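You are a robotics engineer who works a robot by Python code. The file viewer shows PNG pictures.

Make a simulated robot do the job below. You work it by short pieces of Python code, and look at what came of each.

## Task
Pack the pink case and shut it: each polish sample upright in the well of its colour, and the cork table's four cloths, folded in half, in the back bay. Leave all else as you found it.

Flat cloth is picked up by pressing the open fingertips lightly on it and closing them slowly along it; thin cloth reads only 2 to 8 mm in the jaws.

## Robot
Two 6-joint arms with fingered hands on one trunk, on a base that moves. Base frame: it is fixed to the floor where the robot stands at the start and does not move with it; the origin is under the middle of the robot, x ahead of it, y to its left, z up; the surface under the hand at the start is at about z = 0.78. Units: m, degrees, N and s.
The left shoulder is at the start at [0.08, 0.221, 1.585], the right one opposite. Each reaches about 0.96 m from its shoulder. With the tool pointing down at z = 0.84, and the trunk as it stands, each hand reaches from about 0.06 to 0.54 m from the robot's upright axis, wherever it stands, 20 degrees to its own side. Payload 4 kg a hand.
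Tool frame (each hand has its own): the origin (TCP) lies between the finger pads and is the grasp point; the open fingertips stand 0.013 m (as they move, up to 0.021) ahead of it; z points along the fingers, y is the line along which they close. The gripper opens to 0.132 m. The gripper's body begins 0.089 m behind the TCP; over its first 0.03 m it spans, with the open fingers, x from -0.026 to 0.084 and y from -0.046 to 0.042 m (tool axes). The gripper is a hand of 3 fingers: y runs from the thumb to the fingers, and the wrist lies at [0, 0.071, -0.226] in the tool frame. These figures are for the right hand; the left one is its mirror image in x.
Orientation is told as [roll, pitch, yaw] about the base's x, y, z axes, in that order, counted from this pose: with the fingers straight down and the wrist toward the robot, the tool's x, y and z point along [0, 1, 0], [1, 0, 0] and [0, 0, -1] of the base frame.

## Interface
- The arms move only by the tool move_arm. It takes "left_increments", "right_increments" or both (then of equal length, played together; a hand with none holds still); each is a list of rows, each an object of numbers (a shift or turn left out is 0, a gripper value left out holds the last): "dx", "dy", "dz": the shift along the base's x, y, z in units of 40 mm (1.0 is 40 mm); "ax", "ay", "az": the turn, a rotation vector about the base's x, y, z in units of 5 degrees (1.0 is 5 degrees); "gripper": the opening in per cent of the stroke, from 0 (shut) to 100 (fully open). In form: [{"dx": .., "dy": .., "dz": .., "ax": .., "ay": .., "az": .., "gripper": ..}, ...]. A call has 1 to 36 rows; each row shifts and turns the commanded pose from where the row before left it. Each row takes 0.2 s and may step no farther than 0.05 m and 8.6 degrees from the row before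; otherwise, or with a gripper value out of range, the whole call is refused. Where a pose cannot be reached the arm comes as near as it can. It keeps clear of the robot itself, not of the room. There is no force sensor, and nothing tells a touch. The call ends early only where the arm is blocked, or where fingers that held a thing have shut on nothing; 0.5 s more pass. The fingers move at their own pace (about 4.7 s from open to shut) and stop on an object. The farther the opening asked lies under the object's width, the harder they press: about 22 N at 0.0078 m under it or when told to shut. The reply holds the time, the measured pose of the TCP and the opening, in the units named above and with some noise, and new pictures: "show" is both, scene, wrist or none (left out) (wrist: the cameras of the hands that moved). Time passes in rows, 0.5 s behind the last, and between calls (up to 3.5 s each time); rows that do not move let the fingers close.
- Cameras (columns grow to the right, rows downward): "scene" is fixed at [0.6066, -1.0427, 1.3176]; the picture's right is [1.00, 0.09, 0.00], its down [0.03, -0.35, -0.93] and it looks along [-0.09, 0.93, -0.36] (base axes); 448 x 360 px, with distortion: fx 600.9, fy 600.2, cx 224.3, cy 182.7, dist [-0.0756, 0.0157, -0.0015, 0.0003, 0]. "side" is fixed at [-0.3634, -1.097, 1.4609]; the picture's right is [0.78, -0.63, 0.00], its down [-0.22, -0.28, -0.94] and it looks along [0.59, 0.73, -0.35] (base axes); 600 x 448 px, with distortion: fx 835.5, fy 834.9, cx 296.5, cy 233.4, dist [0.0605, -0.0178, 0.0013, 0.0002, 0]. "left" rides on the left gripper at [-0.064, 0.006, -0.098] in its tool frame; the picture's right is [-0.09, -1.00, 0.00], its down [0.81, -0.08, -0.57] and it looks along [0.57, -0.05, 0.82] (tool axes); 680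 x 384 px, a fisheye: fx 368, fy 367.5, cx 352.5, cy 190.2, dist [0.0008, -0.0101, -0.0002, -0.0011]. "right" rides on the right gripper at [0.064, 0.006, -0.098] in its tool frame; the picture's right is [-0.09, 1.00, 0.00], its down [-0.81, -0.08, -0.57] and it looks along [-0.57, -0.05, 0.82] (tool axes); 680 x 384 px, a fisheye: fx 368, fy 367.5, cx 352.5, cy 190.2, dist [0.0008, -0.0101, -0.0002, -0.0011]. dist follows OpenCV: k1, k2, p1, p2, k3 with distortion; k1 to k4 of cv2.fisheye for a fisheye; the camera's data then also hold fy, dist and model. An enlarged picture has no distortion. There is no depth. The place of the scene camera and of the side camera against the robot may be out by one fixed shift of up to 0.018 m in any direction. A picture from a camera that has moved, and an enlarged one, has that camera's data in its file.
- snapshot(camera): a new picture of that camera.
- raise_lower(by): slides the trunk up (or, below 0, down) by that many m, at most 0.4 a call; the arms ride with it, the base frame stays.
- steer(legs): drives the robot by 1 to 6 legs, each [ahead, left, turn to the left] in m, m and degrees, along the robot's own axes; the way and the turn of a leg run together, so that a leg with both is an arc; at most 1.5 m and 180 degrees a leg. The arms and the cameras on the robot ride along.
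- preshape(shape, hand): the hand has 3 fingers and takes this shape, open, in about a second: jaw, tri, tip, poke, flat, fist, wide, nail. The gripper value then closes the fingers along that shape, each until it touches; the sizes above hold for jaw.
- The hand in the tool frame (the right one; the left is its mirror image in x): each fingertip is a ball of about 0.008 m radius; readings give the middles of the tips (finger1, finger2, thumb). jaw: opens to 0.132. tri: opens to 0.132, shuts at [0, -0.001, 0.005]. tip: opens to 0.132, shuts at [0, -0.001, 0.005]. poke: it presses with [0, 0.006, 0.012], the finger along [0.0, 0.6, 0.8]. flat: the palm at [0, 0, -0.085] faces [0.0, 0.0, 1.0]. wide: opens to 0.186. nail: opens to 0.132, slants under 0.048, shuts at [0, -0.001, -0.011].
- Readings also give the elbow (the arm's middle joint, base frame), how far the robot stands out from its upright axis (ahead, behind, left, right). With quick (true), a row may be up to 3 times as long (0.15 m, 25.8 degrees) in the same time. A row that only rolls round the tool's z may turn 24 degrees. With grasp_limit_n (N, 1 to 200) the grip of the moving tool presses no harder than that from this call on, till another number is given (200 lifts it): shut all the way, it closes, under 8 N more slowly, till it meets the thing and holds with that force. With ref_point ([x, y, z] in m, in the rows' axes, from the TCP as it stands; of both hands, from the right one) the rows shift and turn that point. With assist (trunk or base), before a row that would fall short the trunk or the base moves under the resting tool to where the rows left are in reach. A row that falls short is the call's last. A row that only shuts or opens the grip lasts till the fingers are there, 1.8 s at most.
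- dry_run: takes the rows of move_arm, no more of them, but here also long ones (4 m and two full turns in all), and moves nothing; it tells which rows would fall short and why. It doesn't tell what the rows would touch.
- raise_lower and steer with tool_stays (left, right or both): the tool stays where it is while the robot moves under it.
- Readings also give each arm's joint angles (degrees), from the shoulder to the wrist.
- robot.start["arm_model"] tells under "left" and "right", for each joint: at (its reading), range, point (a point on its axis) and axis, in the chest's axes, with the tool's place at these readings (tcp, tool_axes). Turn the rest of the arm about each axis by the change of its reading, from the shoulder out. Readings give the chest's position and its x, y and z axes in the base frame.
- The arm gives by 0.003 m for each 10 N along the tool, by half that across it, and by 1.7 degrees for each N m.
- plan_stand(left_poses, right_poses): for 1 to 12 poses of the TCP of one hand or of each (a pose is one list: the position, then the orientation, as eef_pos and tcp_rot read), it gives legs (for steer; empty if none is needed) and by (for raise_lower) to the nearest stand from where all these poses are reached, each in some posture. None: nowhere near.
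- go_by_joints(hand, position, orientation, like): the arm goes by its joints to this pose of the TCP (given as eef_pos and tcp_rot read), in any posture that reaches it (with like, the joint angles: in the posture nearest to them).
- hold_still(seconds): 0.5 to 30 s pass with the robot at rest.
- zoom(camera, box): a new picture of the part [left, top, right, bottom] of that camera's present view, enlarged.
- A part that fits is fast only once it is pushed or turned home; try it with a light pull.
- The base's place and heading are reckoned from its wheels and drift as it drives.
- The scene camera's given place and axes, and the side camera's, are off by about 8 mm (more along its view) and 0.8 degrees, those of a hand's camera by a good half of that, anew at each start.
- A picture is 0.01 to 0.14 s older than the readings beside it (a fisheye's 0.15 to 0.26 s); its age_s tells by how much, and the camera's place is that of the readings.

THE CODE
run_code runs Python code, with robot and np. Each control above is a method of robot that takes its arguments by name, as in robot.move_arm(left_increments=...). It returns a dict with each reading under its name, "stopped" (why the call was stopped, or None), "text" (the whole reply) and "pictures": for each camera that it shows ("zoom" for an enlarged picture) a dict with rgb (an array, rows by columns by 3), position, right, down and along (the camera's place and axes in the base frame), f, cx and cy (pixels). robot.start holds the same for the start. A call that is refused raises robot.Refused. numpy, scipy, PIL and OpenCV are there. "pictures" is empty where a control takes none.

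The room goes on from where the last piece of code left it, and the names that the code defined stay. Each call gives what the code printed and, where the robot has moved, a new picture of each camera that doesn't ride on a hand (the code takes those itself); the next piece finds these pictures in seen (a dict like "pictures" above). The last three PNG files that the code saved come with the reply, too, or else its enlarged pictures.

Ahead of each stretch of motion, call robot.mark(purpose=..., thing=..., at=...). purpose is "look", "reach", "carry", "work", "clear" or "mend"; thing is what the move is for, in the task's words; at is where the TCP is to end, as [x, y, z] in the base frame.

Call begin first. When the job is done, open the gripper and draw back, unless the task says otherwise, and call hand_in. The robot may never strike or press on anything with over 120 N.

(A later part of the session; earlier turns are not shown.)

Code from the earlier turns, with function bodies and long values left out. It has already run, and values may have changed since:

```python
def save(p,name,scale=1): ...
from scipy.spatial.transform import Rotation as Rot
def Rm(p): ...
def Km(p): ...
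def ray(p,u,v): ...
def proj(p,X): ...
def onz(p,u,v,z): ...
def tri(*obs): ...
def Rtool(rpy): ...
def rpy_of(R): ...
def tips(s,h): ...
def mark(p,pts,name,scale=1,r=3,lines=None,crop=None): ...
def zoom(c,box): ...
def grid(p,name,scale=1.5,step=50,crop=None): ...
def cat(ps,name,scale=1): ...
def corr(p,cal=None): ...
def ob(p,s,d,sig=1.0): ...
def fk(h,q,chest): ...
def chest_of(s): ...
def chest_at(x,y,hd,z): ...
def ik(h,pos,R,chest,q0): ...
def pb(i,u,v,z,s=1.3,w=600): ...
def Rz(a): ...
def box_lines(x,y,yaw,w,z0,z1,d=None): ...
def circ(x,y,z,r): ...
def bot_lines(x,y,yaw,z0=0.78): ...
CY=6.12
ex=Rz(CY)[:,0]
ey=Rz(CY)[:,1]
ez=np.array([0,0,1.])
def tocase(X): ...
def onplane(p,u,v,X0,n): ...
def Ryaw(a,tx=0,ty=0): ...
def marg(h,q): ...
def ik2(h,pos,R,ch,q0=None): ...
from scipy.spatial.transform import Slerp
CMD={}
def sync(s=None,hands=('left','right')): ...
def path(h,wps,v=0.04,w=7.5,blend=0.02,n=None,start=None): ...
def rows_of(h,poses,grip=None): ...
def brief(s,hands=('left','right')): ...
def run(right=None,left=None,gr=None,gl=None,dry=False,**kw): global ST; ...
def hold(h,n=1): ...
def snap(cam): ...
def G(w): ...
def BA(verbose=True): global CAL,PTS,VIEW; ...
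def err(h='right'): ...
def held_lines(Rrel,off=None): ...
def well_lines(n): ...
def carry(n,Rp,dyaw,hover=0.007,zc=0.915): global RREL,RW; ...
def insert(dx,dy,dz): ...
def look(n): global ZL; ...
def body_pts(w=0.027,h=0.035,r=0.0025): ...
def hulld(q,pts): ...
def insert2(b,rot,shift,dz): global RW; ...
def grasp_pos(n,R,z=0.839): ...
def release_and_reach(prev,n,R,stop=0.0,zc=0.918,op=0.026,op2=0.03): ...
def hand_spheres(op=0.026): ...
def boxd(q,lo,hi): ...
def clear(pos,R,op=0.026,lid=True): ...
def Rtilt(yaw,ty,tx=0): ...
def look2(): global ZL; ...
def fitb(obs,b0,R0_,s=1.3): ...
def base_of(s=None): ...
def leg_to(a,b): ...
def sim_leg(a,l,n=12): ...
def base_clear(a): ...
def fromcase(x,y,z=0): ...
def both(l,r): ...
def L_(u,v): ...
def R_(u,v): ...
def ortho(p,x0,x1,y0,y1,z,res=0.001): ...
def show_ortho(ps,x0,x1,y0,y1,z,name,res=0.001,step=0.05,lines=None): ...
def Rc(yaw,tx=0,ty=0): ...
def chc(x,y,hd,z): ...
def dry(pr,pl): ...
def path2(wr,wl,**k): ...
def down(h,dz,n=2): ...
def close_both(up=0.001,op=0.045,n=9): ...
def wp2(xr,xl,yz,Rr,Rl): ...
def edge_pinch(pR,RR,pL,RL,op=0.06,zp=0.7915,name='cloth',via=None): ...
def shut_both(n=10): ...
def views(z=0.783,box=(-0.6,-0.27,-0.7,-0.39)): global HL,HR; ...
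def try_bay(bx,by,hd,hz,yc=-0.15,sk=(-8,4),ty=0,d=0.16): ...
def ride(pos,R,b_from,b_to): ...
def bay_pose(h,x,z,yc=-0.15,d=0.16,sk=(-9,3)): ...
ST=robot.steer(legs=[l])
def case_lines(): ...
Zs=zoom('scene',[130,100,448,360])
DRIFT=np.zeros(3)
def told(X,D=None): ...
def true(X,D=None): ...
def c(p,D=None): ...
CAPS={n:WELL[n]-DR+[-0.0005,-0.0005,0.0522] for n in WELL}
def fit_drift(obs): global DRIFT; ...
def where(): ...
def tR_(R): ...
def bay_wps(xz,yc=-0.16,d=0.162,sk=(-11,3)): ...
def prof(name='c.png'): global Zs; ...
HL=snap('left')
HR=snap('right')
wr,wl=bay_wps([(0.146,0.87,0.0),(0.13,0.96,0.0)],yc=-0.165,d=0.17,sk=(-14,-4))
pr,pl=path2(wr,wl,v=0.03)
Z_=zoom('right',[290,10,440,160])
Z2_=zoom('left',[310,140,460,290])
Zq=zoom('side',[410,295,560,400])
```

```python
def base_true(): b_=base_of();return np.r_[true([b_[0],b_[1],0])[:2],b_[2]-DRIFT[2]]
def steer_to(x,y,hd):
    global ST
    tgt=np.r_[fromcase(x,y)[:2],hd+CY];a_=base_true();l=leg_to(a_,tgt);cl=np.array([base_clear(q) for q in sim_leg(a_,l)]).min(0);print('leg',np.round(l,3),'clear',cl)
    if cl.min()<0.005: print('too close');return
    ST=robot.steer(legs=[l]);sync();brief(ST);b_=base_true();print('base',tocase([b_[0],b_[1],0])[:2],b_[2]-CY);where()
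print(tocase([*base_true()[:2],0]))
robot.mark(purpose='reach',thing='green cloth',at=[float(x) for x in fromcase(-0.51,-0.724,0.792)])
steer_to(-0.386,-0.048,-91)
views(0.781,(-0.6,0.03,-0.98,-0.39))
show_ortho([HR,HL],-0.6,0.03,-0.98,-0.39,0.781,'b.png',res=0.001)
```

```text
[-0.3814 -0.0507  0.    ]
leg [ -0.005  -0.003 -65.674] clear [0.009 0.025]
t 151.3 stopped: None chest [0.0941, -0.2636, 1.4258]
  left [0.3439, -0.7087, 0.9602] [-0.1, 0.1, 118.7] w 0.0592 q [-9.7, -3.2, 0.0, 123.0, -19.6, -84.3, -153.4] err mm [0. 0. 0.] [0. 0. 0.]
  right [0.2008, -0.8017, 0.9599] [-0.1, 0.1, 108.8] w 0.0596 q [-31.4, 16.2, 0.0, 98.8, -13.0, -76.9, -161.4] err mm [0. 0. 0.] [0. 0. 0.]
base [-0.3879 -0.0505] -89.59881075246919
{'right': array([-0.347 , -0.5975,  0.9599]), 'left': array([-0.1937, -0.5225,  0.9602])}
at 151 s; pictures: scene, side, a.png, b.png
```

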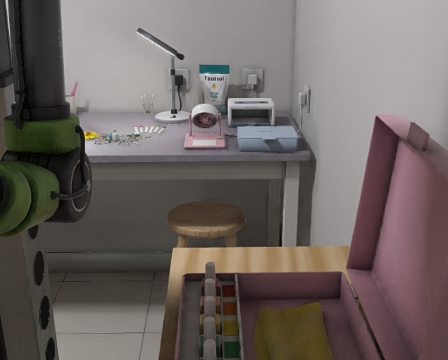

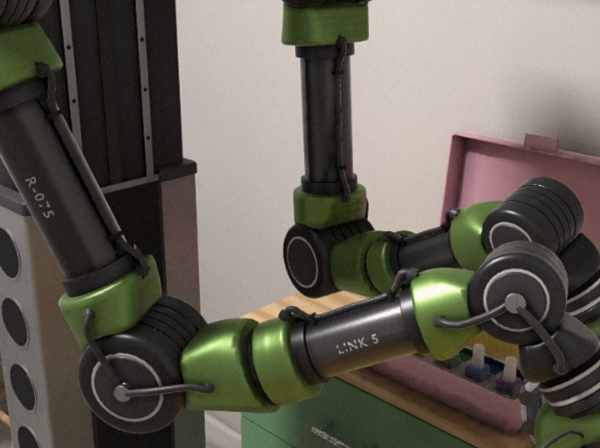

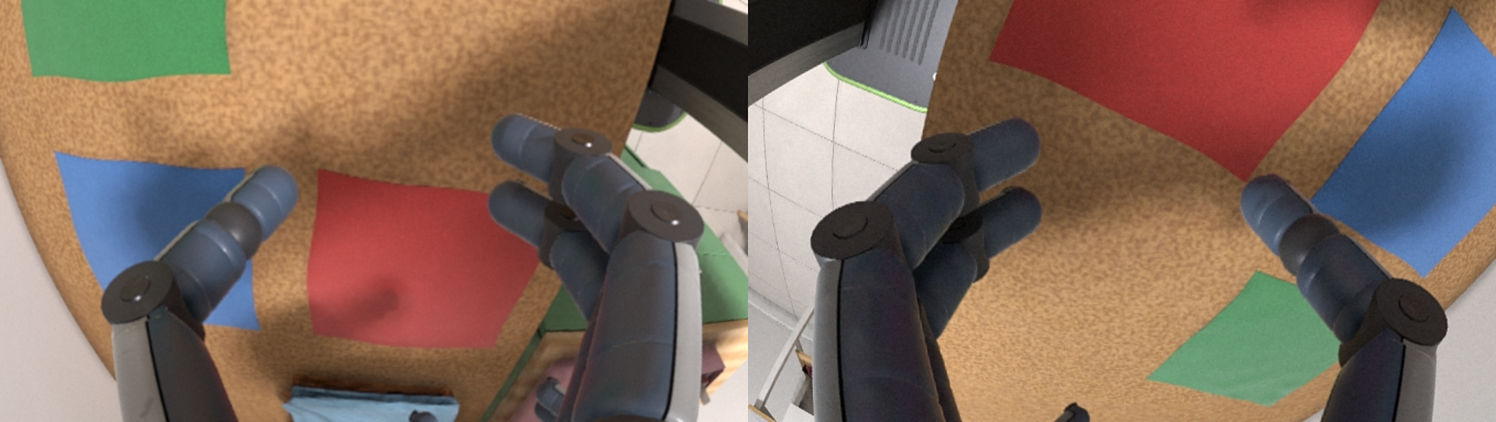

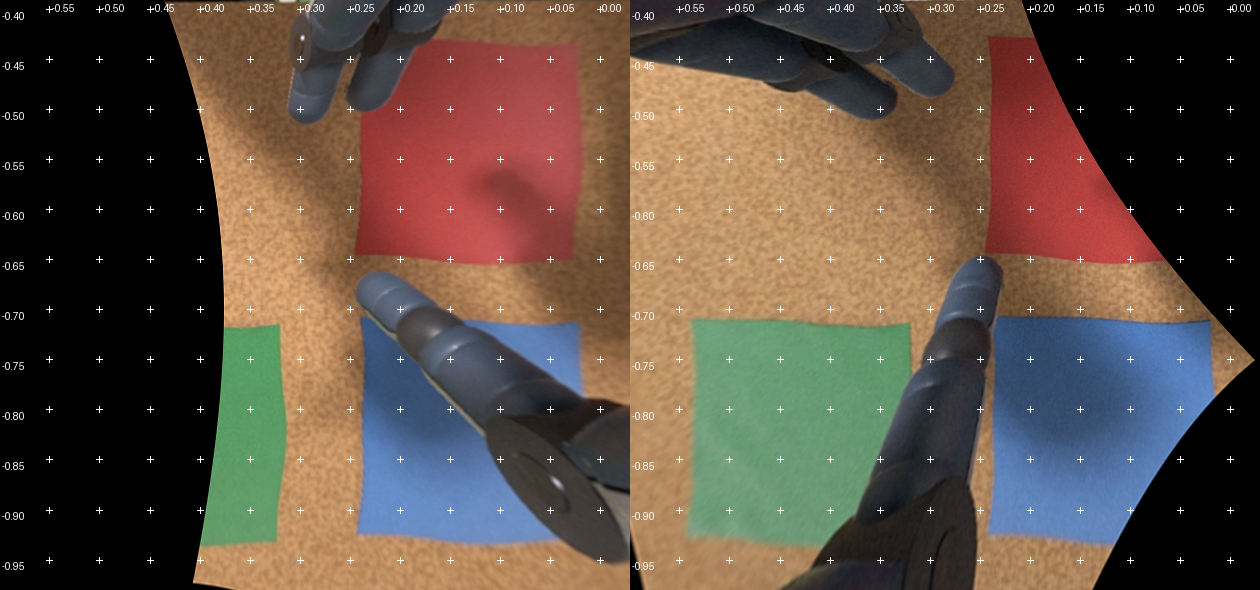

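```python
def T_(x,y,z=0): return told(fromcase(x,y,z))
r_=edge_pinch(T_(-0.512,-0.7115),tR_(Rc(87)),T_(-0.345,-0.7175),tR_(Rc(90)),name='green cloth')
if r_:
    HL=snap('left');HR=snap('right');show_ortho([HR,HL],-0.6,-0.27,-0.85,-0.62,0.781,'c.png',res=0.0006)
    robot.mark(purpose='work',thing='green cloth',at=ST['right_eef_pos'])
    shut_both(3)
    HL=snap('left');HR=snap('right');cat([HR,HL],'a.png',1.1)
```

```text
t 154.0 stopped: None chest [0.0925, -0.2633, 1.4261]
  right [0.0499, -0.9352, 0.7942] [-0.1, 0.1, 94.0] w 0.0599 q [-10.7, 23.5, 0.0, 60.0, -12.8, -44.9, -160.0] err mm [-0.9 -0.4  2.7] [-0.1 -0.1  0.1]
  left [0.216, -0.9202, 0.7946] [0.0, 0.0, 96.9] w 0.0596 q [-19.4, 29.6, 0.0, 50.2, -17.9, -42.8, -152.0] err mm [-1.3  0.3  3.1] [ 0.  0. -0.]
t 159.2 stopped: None chest [0.0927, -0.2634, 1.4258]
  right [0.0504, -0.9359, 0.7946] [-0.2, 0.3, 94.0] w 0.0 q [-10.7, 23.4, 0.0, 60.2, -12.7, -44.7, -160.0] err mm [-0.4 -1.1  3.1] [-0.3 -0.2  0.1]
  left [0.2162, -0.921, 0.7951] [0.1, 0.2, 96.9] w 0.0056 q [-19.3, 29.6, 0.0, 50.4, -17.8, -42.6, -152.0] err mm [-1.1 -0.5  3.6] [-0.2  0.1 -0. ]
[[0.0116, 0.002, 0.0036], [-0.0123, 0.001, 0.0061], [0.0003, -0.0022, 0.0025]] [[-0.0119, 0.0158, 0.0027], [0.0116, 0.0089, 0.0064], [0.0004, -0.0007, 0.0008]]
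at 159 s; pictures: scene, side, c.png, a.png
```

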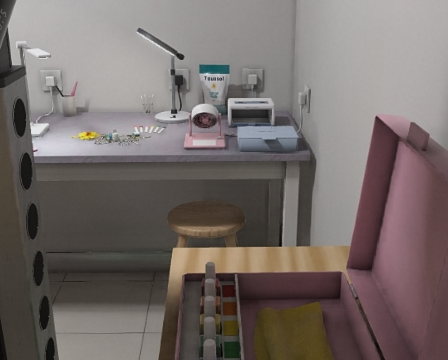

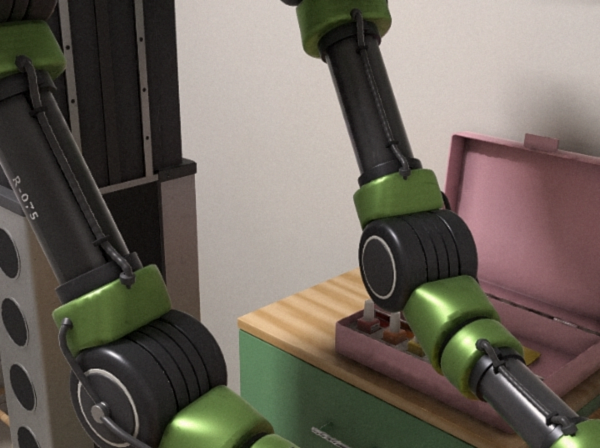

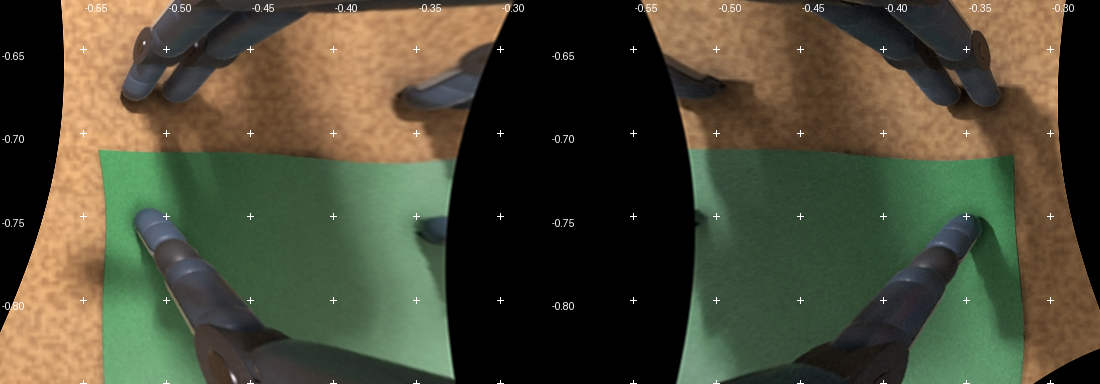

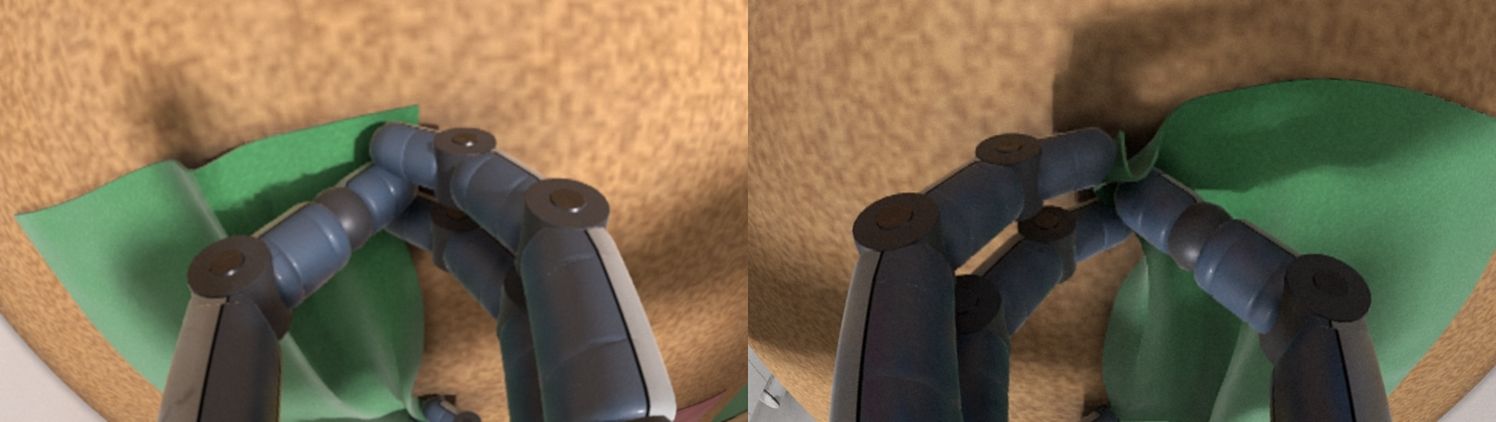

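```python
show_ortho([HR,HL],-0.6,-0.27,-0.96,-0.62,0.781,'b.png',res=0.0006)
cat([zoom('right',[250,60,470,280]),zoom('left',[240,60,460,280])],'c.png')
```

```text
at 159 s; pictures: b.png, c.png
```

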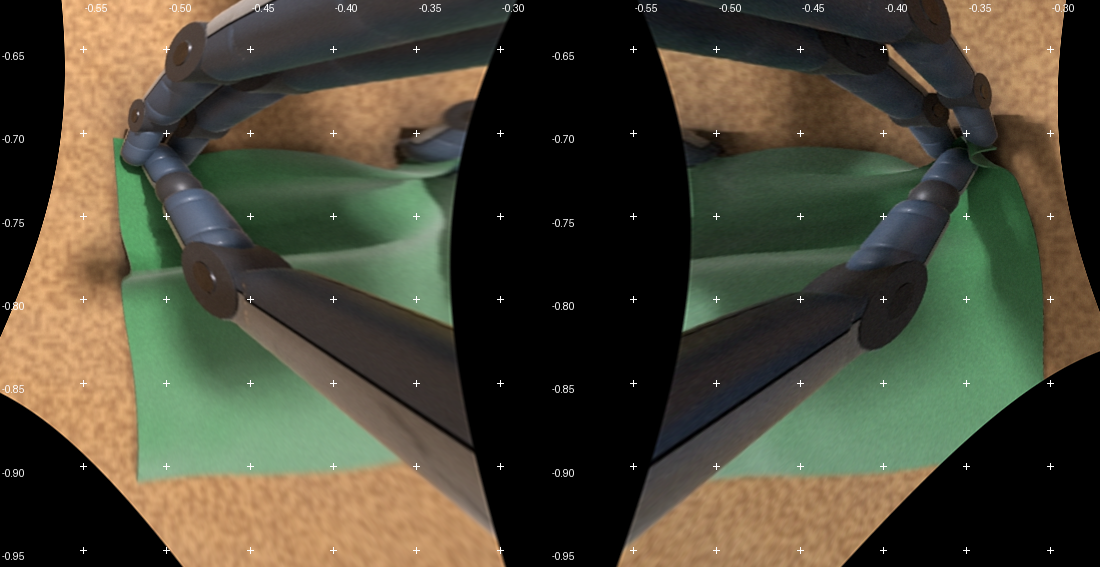

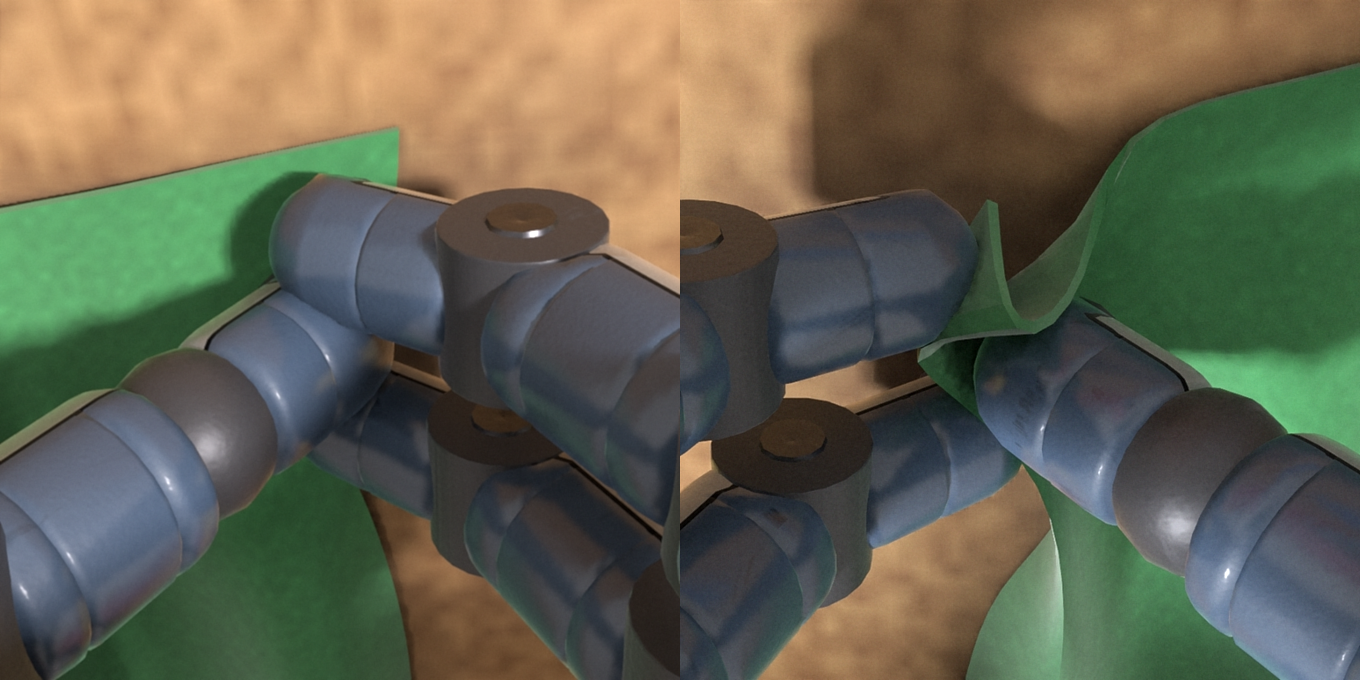

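```python
def Rp_(yaw,tx=-2.5): return tR_(Rc(yaw))@Rot.from_euler('x',tx,degrees=True).as_matrix()
Rn=Rp_(87);print('thumb side dz',(Rn@[0,-0.04,0])[2])
p,R=CMD['right'];q=T_(-0.505,-0.7135,0.7922)+[0.0005,0.0005,0]
robot.mark(purpose='mend',thing='green cloth',at=[float(x) for x in q])
up=np.array([0,0,0.014])
run([(p+up,R)]+[(q+up,Rn)]*8+[(q+up*0.4,Rn),(q,Rn)],gr={1:G(0.06)})
print(ST['right_fingertips'])
HR=snap('right');show_ortho([HR],-0.6,-0.27,-0.85,-0.62,0.781,'c.png',res=0.0006)
```

```text
thumb side dz -0.00174477549461344
t 161.9 stopped: None chest [0.0927, -0.263, 1.4259]
  right [0.0579, -0.9362, 0.7952] [-0.1, -2.0, 94.0] w 0.0588 q [-11.2, 25.7, 0.0, 57.1, -12.4, -46.3, -159.8] err mm [-0.6 -0.8  3. ] [-0.5 -0.1  0.1]
[[0.0119, 0.038, 0.0054], [-0.0121, 0.0376, 0.005], [0.0001, -0.0377, 0.0036]]
at 162 s; pictures: scene, side, c.png
```

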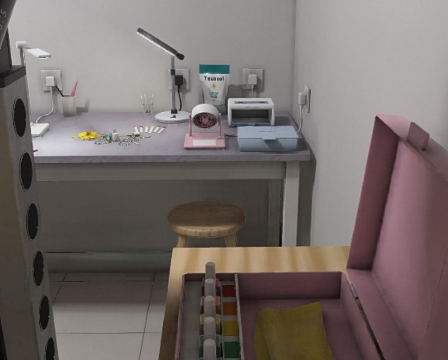

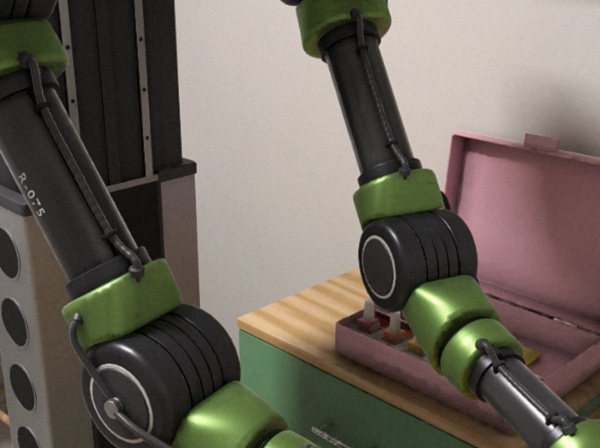

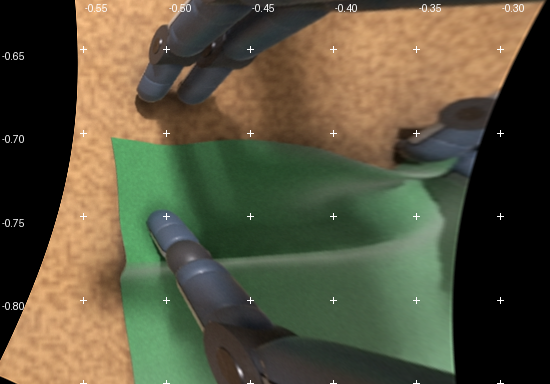

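```python
robot.mark(purpose='work',thing='green cloth',at=ST['right_eef_pos'])
run(hold('right',2),gr={0:0},grasp_limit_n=20);print(ST['right_fingertips'])
HL=snap('left');HR=snap('right');cat([HR,HL],'a.png',1.1)
```

```text
t 165.5 stopped: None chest [0.0927, -0.2636, 1.4258]
  right [0.0577, -0.9357, 0.7934] [-0.1, -2.4, 94.0] w 0.01 q [-11.2, 25.8, 0.0, 56.7, -12.2, -46.4, -159.8] err mm [-0.8 -0.3  1.2] [-0.1 -0.1  0.1]
[[0.0121, -0.0061, 0.002], [-0.0119, -0.0072, 0.002], [-0.0002, -0.0224, 0.0026]]
at 166 s; pictures: scene, side, a.png
```

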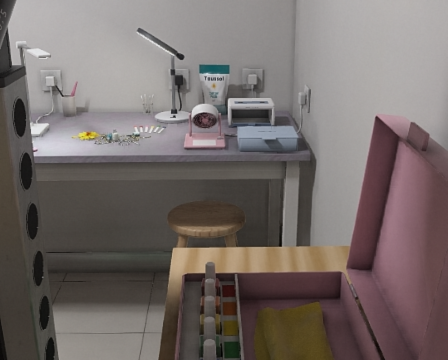

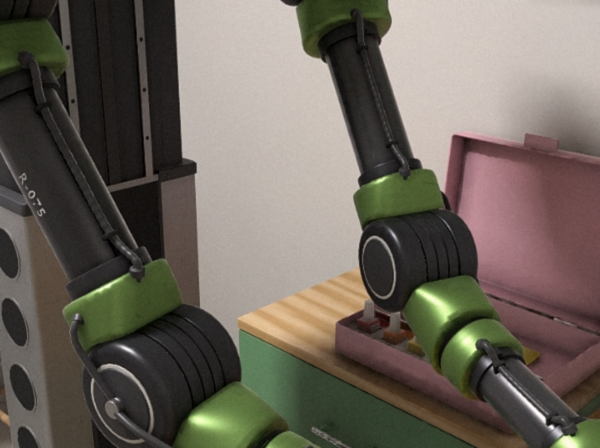

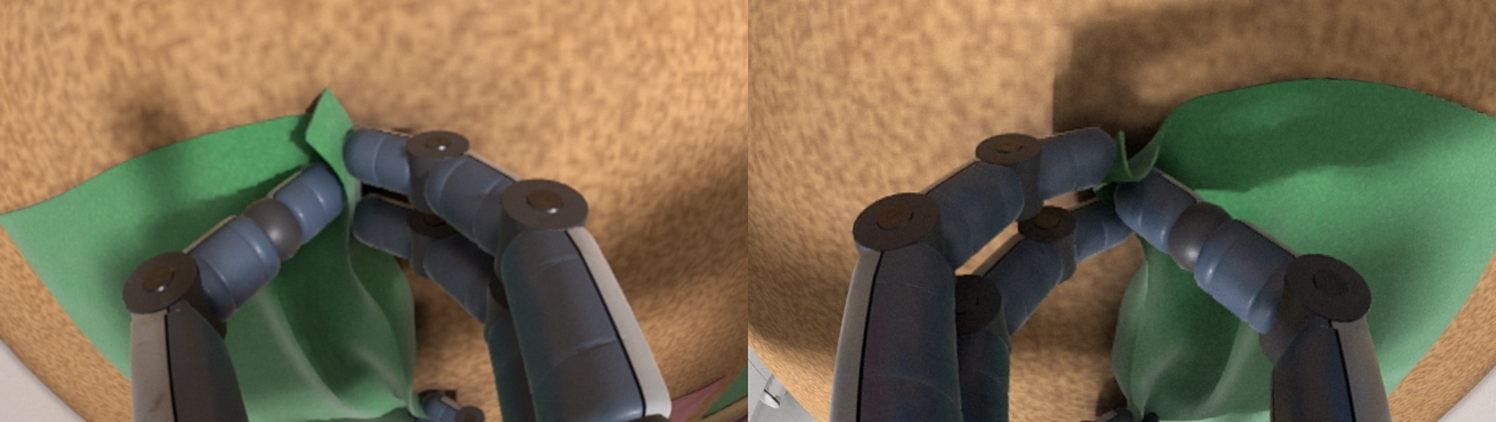

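```python
def grip_off(h):
    t=np.array(ST[h+'_fingertips']);return -(0.5*(t[0,1]+t[1,1])+t[2,1])/2
def lift_and_turn(name,d,bay=(-0.385,-0.055,-25),yc=-0.155,sk=(-10,3),x=0.125,ups=((0,-0.01,0.11),(0.01,0.03,0.22))):
    bT=base_true();SBt=np.r_[fromcase(*bay[:2])[:2],bay[2]+CY];W={}
    for h,sy,s_ in(('right',-1,sk[0]),('left',1,sk[1])):
        pos,R=ride(fromcase(x-grip_off(h),yc+sy*d/2,1.10),Rc(180+s_),bT,SBt);p0,R0_=CMD[h]
        sl=Slerp([0,1],Rot.from_matrix(np.array([R0_,tR_(R)])))
        W[h]=[(p0+u_[0]*ex+u_[1]*ey+u_[2]*ez,sl(f).as_matrix()) for u_,f in zip(ups,(0.05,0.2))]+[(told(pos),tR_(R))]
    pr,pl=path2(W['right'],W['left'],v=0.032,blend=0.03)
    print([round(float(np.linalg.norm(a[0]-b_[0])),3) for a,b_ in zip(pr,pl)])
    if not dry(pr,pl): return
    robot.mark(purpose='carry',thing=name,at=[float(v_) for v_ in T_(x,yc-d/2,0.975)])
    run(pr,pl)
    return True
print(grip_off('right'),grip_off('left'))
if lift_and_turn('green cloth',0.162):
    HL=snap('left');HR=snap('right');cat([HR,HL],'a.png',1.1)
```

```text
0.014525 -0.005825
[0.16, 0.16, 0.16, 0.16, 0.16, 0.161, 0.161, 0.165, 0.168, 0.167, 0.166, 0.165, 0.164, 0.164, 0.163, 0.163]
t 169.3 stopped: None chest [0.0938, -0.264, 1.4258]
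  right [0.2054, -0.7793, 1.1001] [0.0, -0.3, 112.1] w 0.01 q [-33.2, 24.9, 0.0, 112.3, -11.9, -98.7, -167.4] err mm [ 0.4 -0.3  0.1] [ 0.3  0.1 -0.3]
  left [0.3523, -0.7089, 1.0998] [0.3, -0.1, 125.1] w 0.0 q [-9.1, 11.5, 0.0, 134.1, -23.9, -109.9, -158.6] err mm [-0.4  0.6 -0.2] [-0.1  0.3 -0.3]
at 170 s; pictures: scene, side, a.png
```

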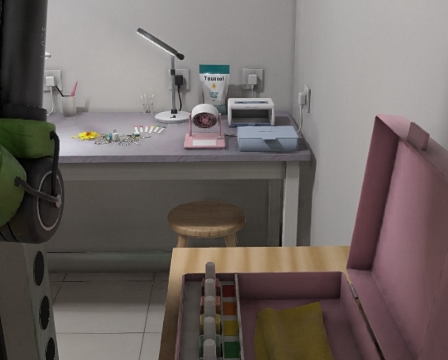

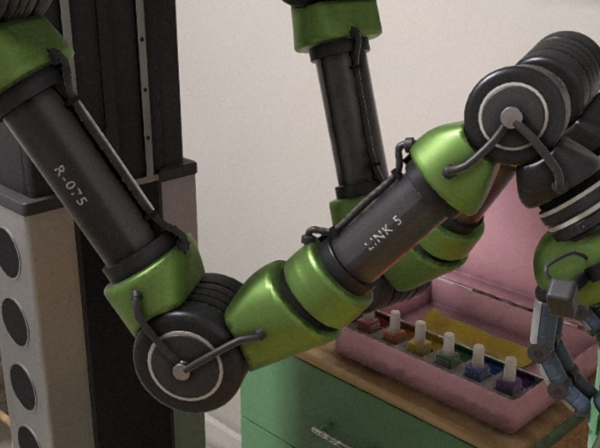

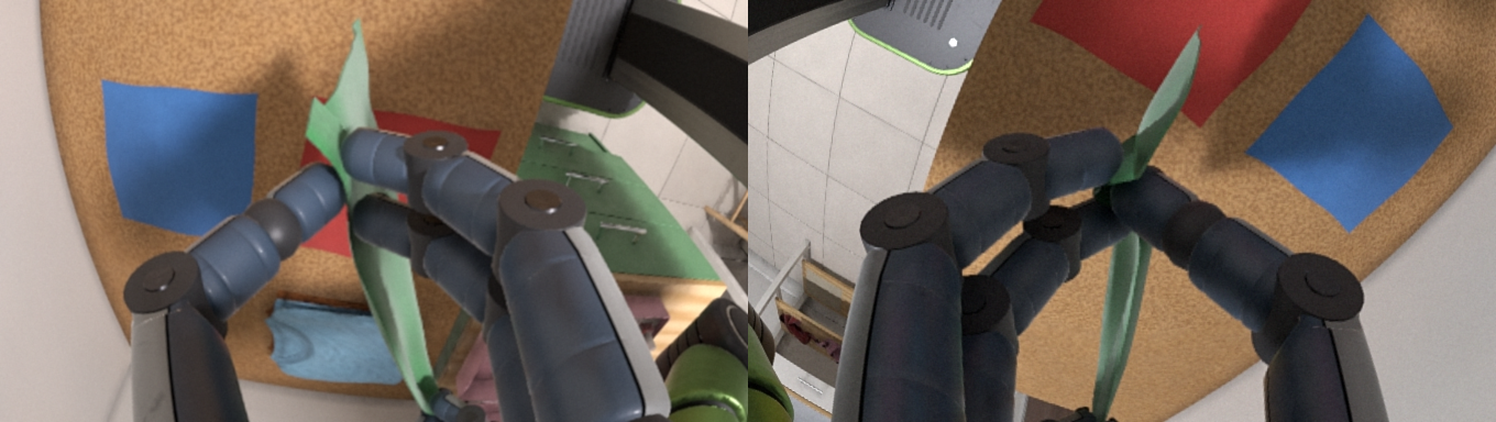

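```python
print(ST['left_fingertips'],ST['right_fingertips'])
cat([zoom('left',[260,60,460,260]),zoom('right',[320,290,450,384])],'a.png')
```

```text
[[-0.0125, 0.0143, 0.0021], [0.012, 0.0079, 0.0076], [0.0002, 0.0002, 0.0022]] [[0.0121, -0.0061, 0.002], [-0.0119, -0.0072, 0.002], [-0.0002, -0.0224, 0.0026]]
at 171 s; pictures: a.png
```

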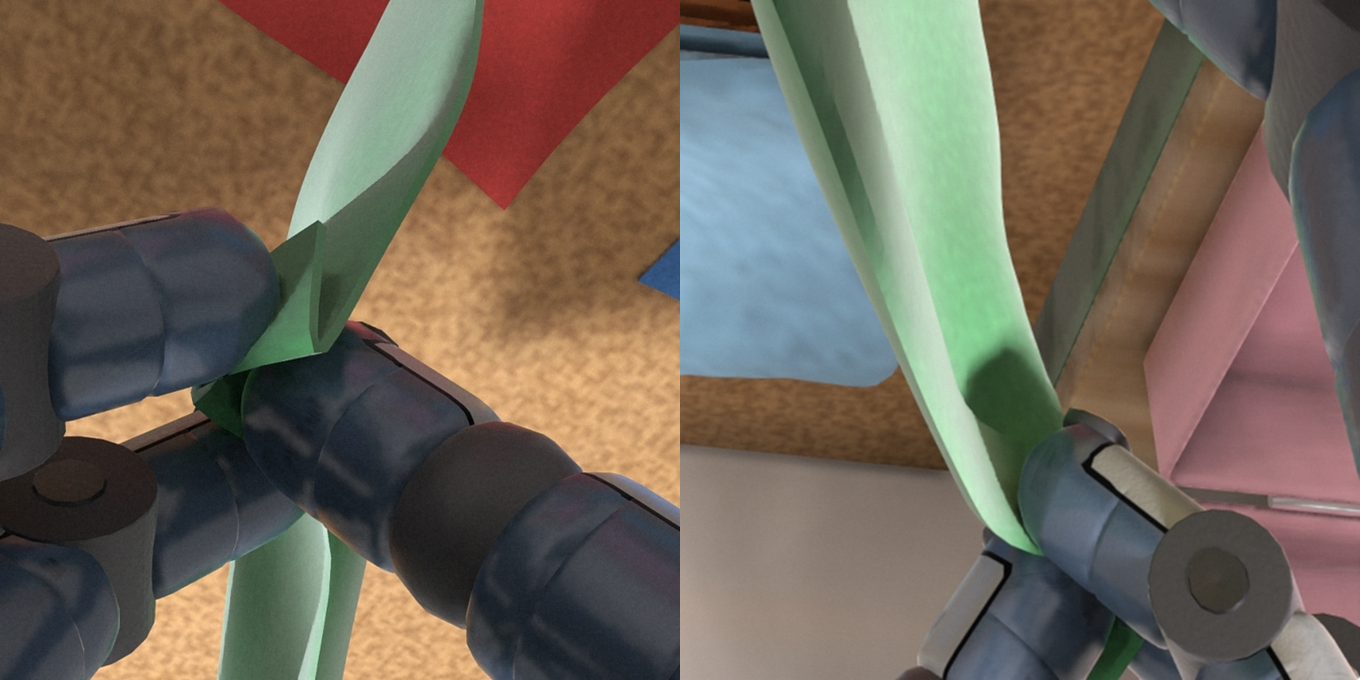

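```python
steer_to(-0.383,-0.055,-25)
def bay_look():
    global HL,HR,Zs,Zd
    HL=snap('left');HR=snap('right')
    mark(c(HR),list(CAPS.values()),'a.png',1.5,lines=case_lines());mark(c(HL),list(CAPS.values()),'b.png',1.5,lines=case_lines())
    Zs=zoom('scene',[130,100,448,360]);Zd=zoom('side',[380,150,600,380]);cat([Zs,Zd],'c.png',1.5)
bay_look()
```

```text
leg [ 0.007  0.002 64.587] clear [0.011 0.022]
t 173.9 stopped: None chest [0.101, -0.2657, 1.4258]
  left [0.6147, -0.2312, 1.1002] [0.2, -0.1, -171.3] w 0.0 q [-9.1, 11.6, 0.0, 134.1, -24.0, -110.0, -158.7] err mm [0. 0. 0.] [0. 0. 0.]
  right [0.6123, -0.3936, 1.1001] [0.1, 0.1, 176.4] w 0.0085 q [-33.3, 24.7, 0.0, 112.7, -11.8, -98.4, -167.9] err mm [0. 0. 0.] [0. 0. 0.]
base [-0.3813 -0.0534] -25.870891439473063
{'right': array([ 0.1108, -0.2422,  1.1001]), 'left': array([ 0.1328, -0.0812,  1.1002])}
at 175 s; pictures: scene, side, a.png, b.png, c.png
```

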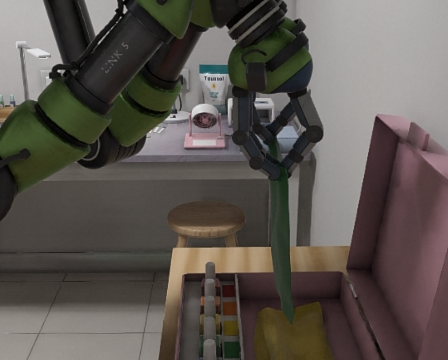

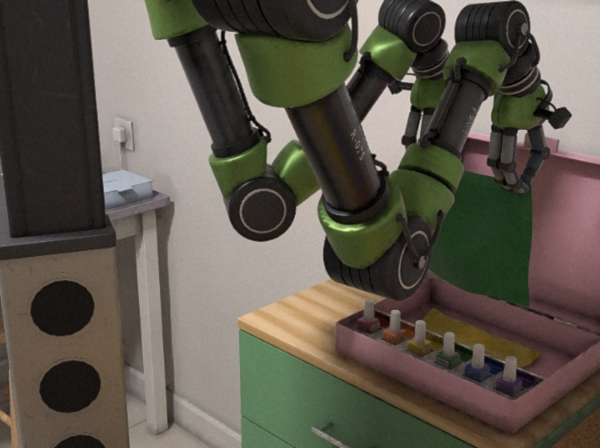

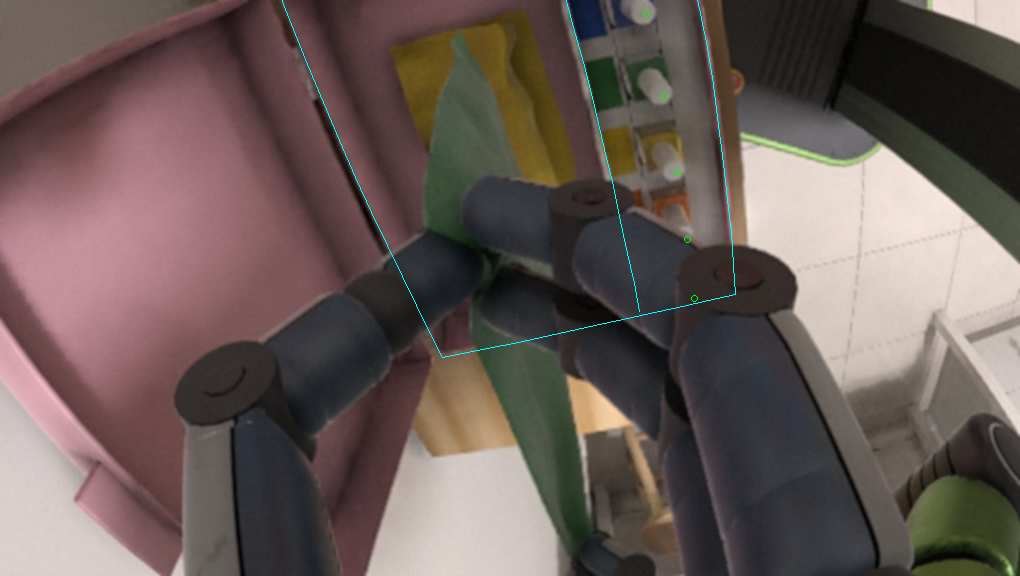

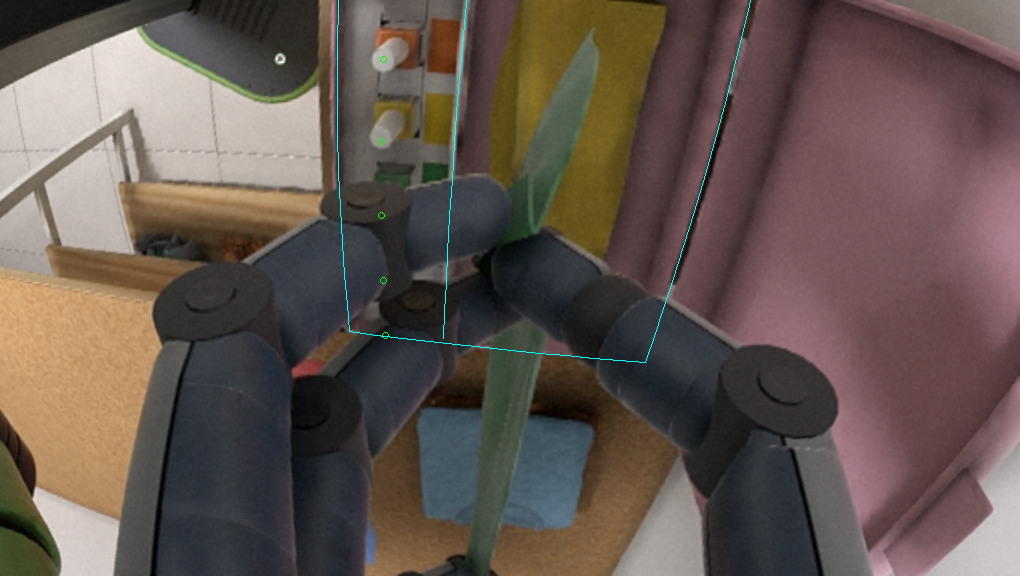

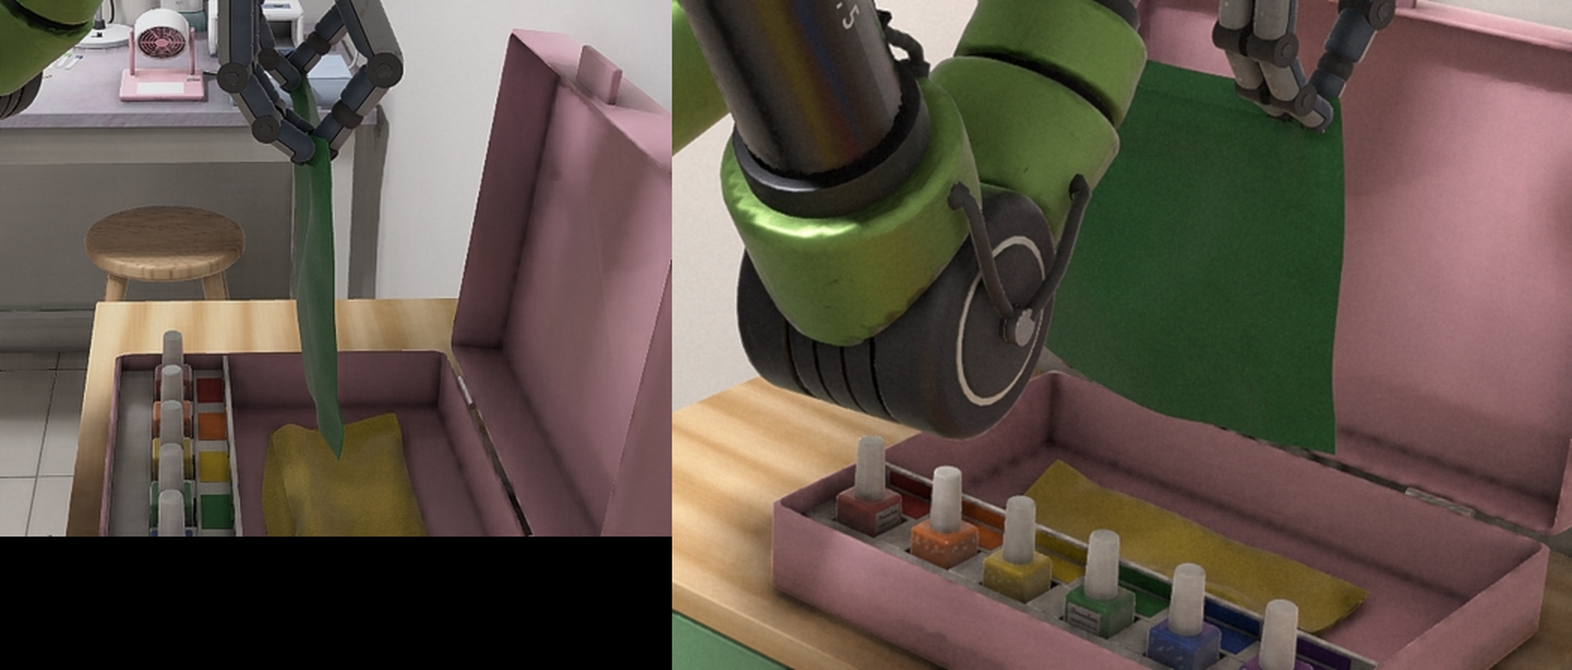

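```python
fit_drift([(HR,1.5,CAPS['blue'],642,12),(HR,1.5,CAPS['green'],659,92),(HR,1.5,CAPS['yellow'],673,170),(HL,1.5,CAPS['orange'],383,60),(HL,1.5,CAPS['yellow'],380,138)])
where()
bay_look()
```

```text
drift [0.0004 0.0043 1.3003] rms px 1.5
{'right': array([ 0.1089, -0.2419,  1.1001]), 'left': array([ 0.1323, -0.0812,  1.1002])}
at 175 s; pictures: a.png, b.png, c.png
```

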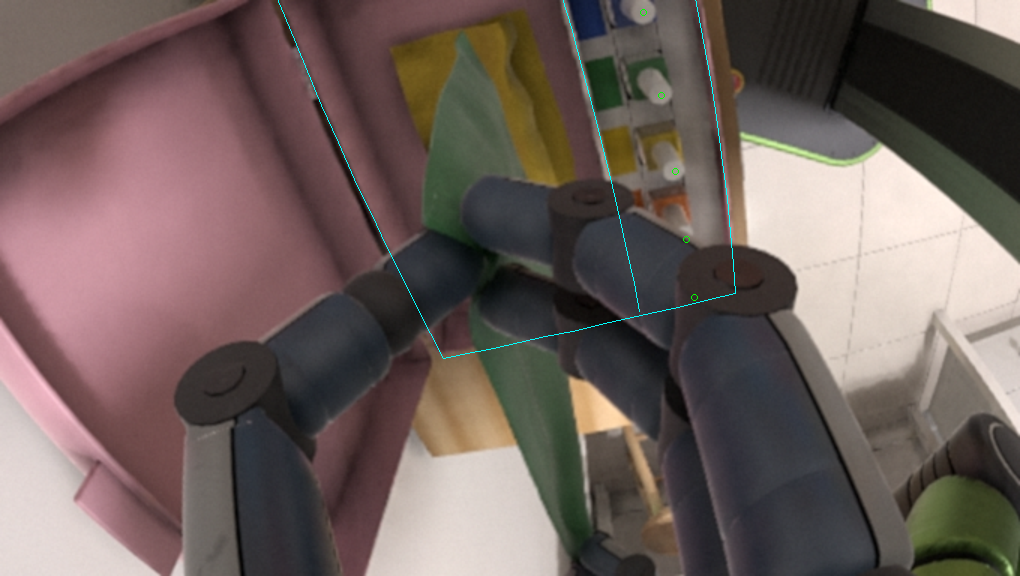

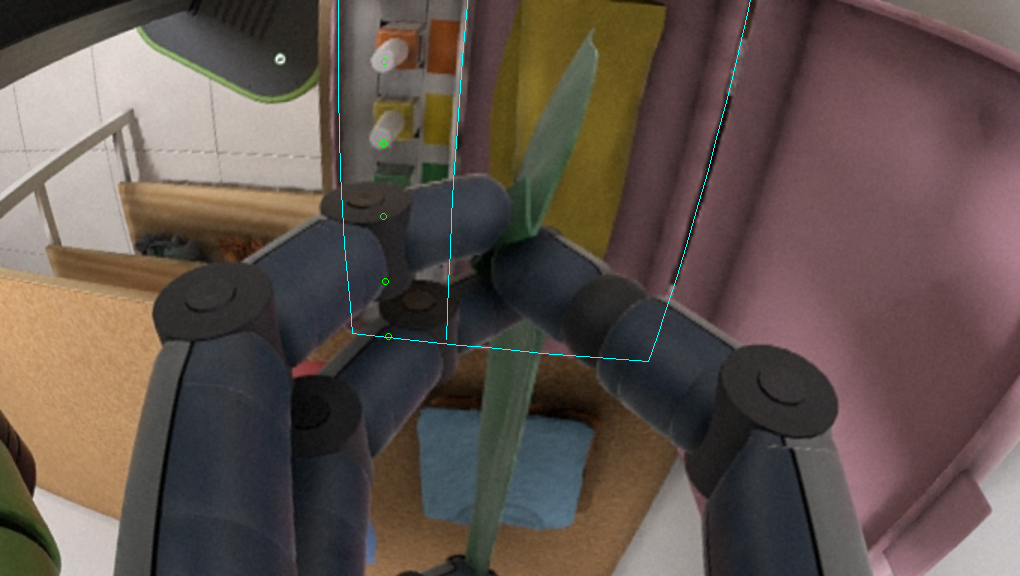

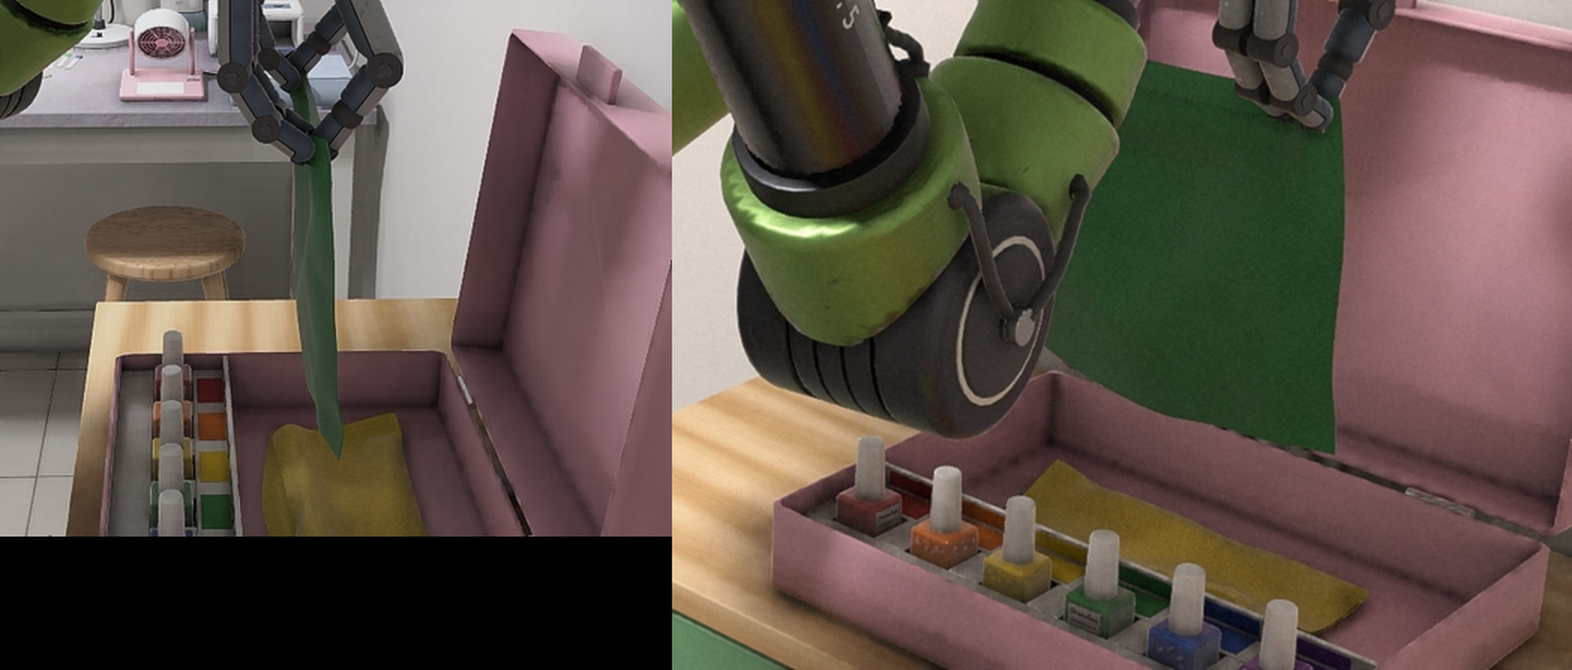

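```python
X,e=tri((c(HR),461/1.5,33/1.5),(c(Zs),339/1.5,460/1.5),(c(Zd),(1335-672)/1.5,453/1.5));print(tocase(X),e)
print(tocase(onz(c(HL),592/1.5,30/1.5,0.905)))
print('mid edge',tocase(onplane(c(Zs),305/1.5,380/1.5,fromcase(0,-0.15),ey)),tocase(onplane(c(Zd),(1170-672)/1.5,416/1.5,fromcase(0.135,0),ex)))
print('yellow heights',tocase(tri((c(Zs),396/1.5,413/1.5),(c(Zd),(1057-672)/1.5,459/1.5))[0]))
```

```text
[ 0.1416 -0.2691  0.9104] [0.0001, 0.0002, 0.0002]
[ 0.1569 -0.0566  0.905 ]
mid edge [ 0.134  -0.15    0.8959] [ 0.135  -0.1715  0.9018]
yellow heights [ 0.2207 -0.0397  0.8005]
at 175 s; pictures: none, as the robot has not moved
```

```python
def bay_wps(xz,yc=-0.16,d=0.16,sk=(-11,3)):
    """x is the place of the pinch itself"""
    wr=[];wl=[];oR,oL=grip_off('right'),grip_off('left')
    for x,z,dl in xz:
        wr.append((T_(x-oR,yc-d/2,z),tR_(Rc(180+sk[0]))));wl.append((T_(x+dl-oL,yc+d/2,z),tR_(Rc(180+sk[1]))))
    return wr,wl
def bay_move(xz,name,v=0.022,**k):
    wr,wl=bay_wps(xz,**k);pr,pl=path2(wr,wl,v=v,blend=0.012)
    if dry(pr,pl):
        robot.mark(purpose='work',thing=name,at=[float(x) for x in wr[-1][0]])
        run(pr,pl);where()
bay_move([(0.102,1.01,-0.008),(0.112,0.99,-0.008),(0.152,0.968,-0.006),(0.222,0.888,-0.002)],'green cloth',d=0.158)
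views(0.797,(0.03,0.33,-0.34,0.01));prof()
```

```text
t 178.8 stopped: None chest [0.1018, -0.2647, 1.4258]
  right [0.7098, -0.3774, 0.8881] [0.2, 0.1, 176.3] w 0.0085 q [-32.3, 27.1, 0.0, 70.2, -13.0, -59.0, -160.1] err mm [-0.5  0.5  0.1] [-0.2 -0.1 -0.1]
  left [0.7085, -0.2185, 0.8876] [-0.1, -0.1, -169.7] w 0.0 q [-2.0, 6.4, 0.0, 99.5, -20.7, -71.4, -148.2] err mm [ 0.6  0.4 -0.4] [ 0.1  0.1 -0.1]
{'right': array([ 0.2077, -0.2384,  0.8881]), 'left': array([ 0.2269, -0.0807,  0.8876])}
at 179 s; pictures: scene, side, a.png, b.png, c.png
```

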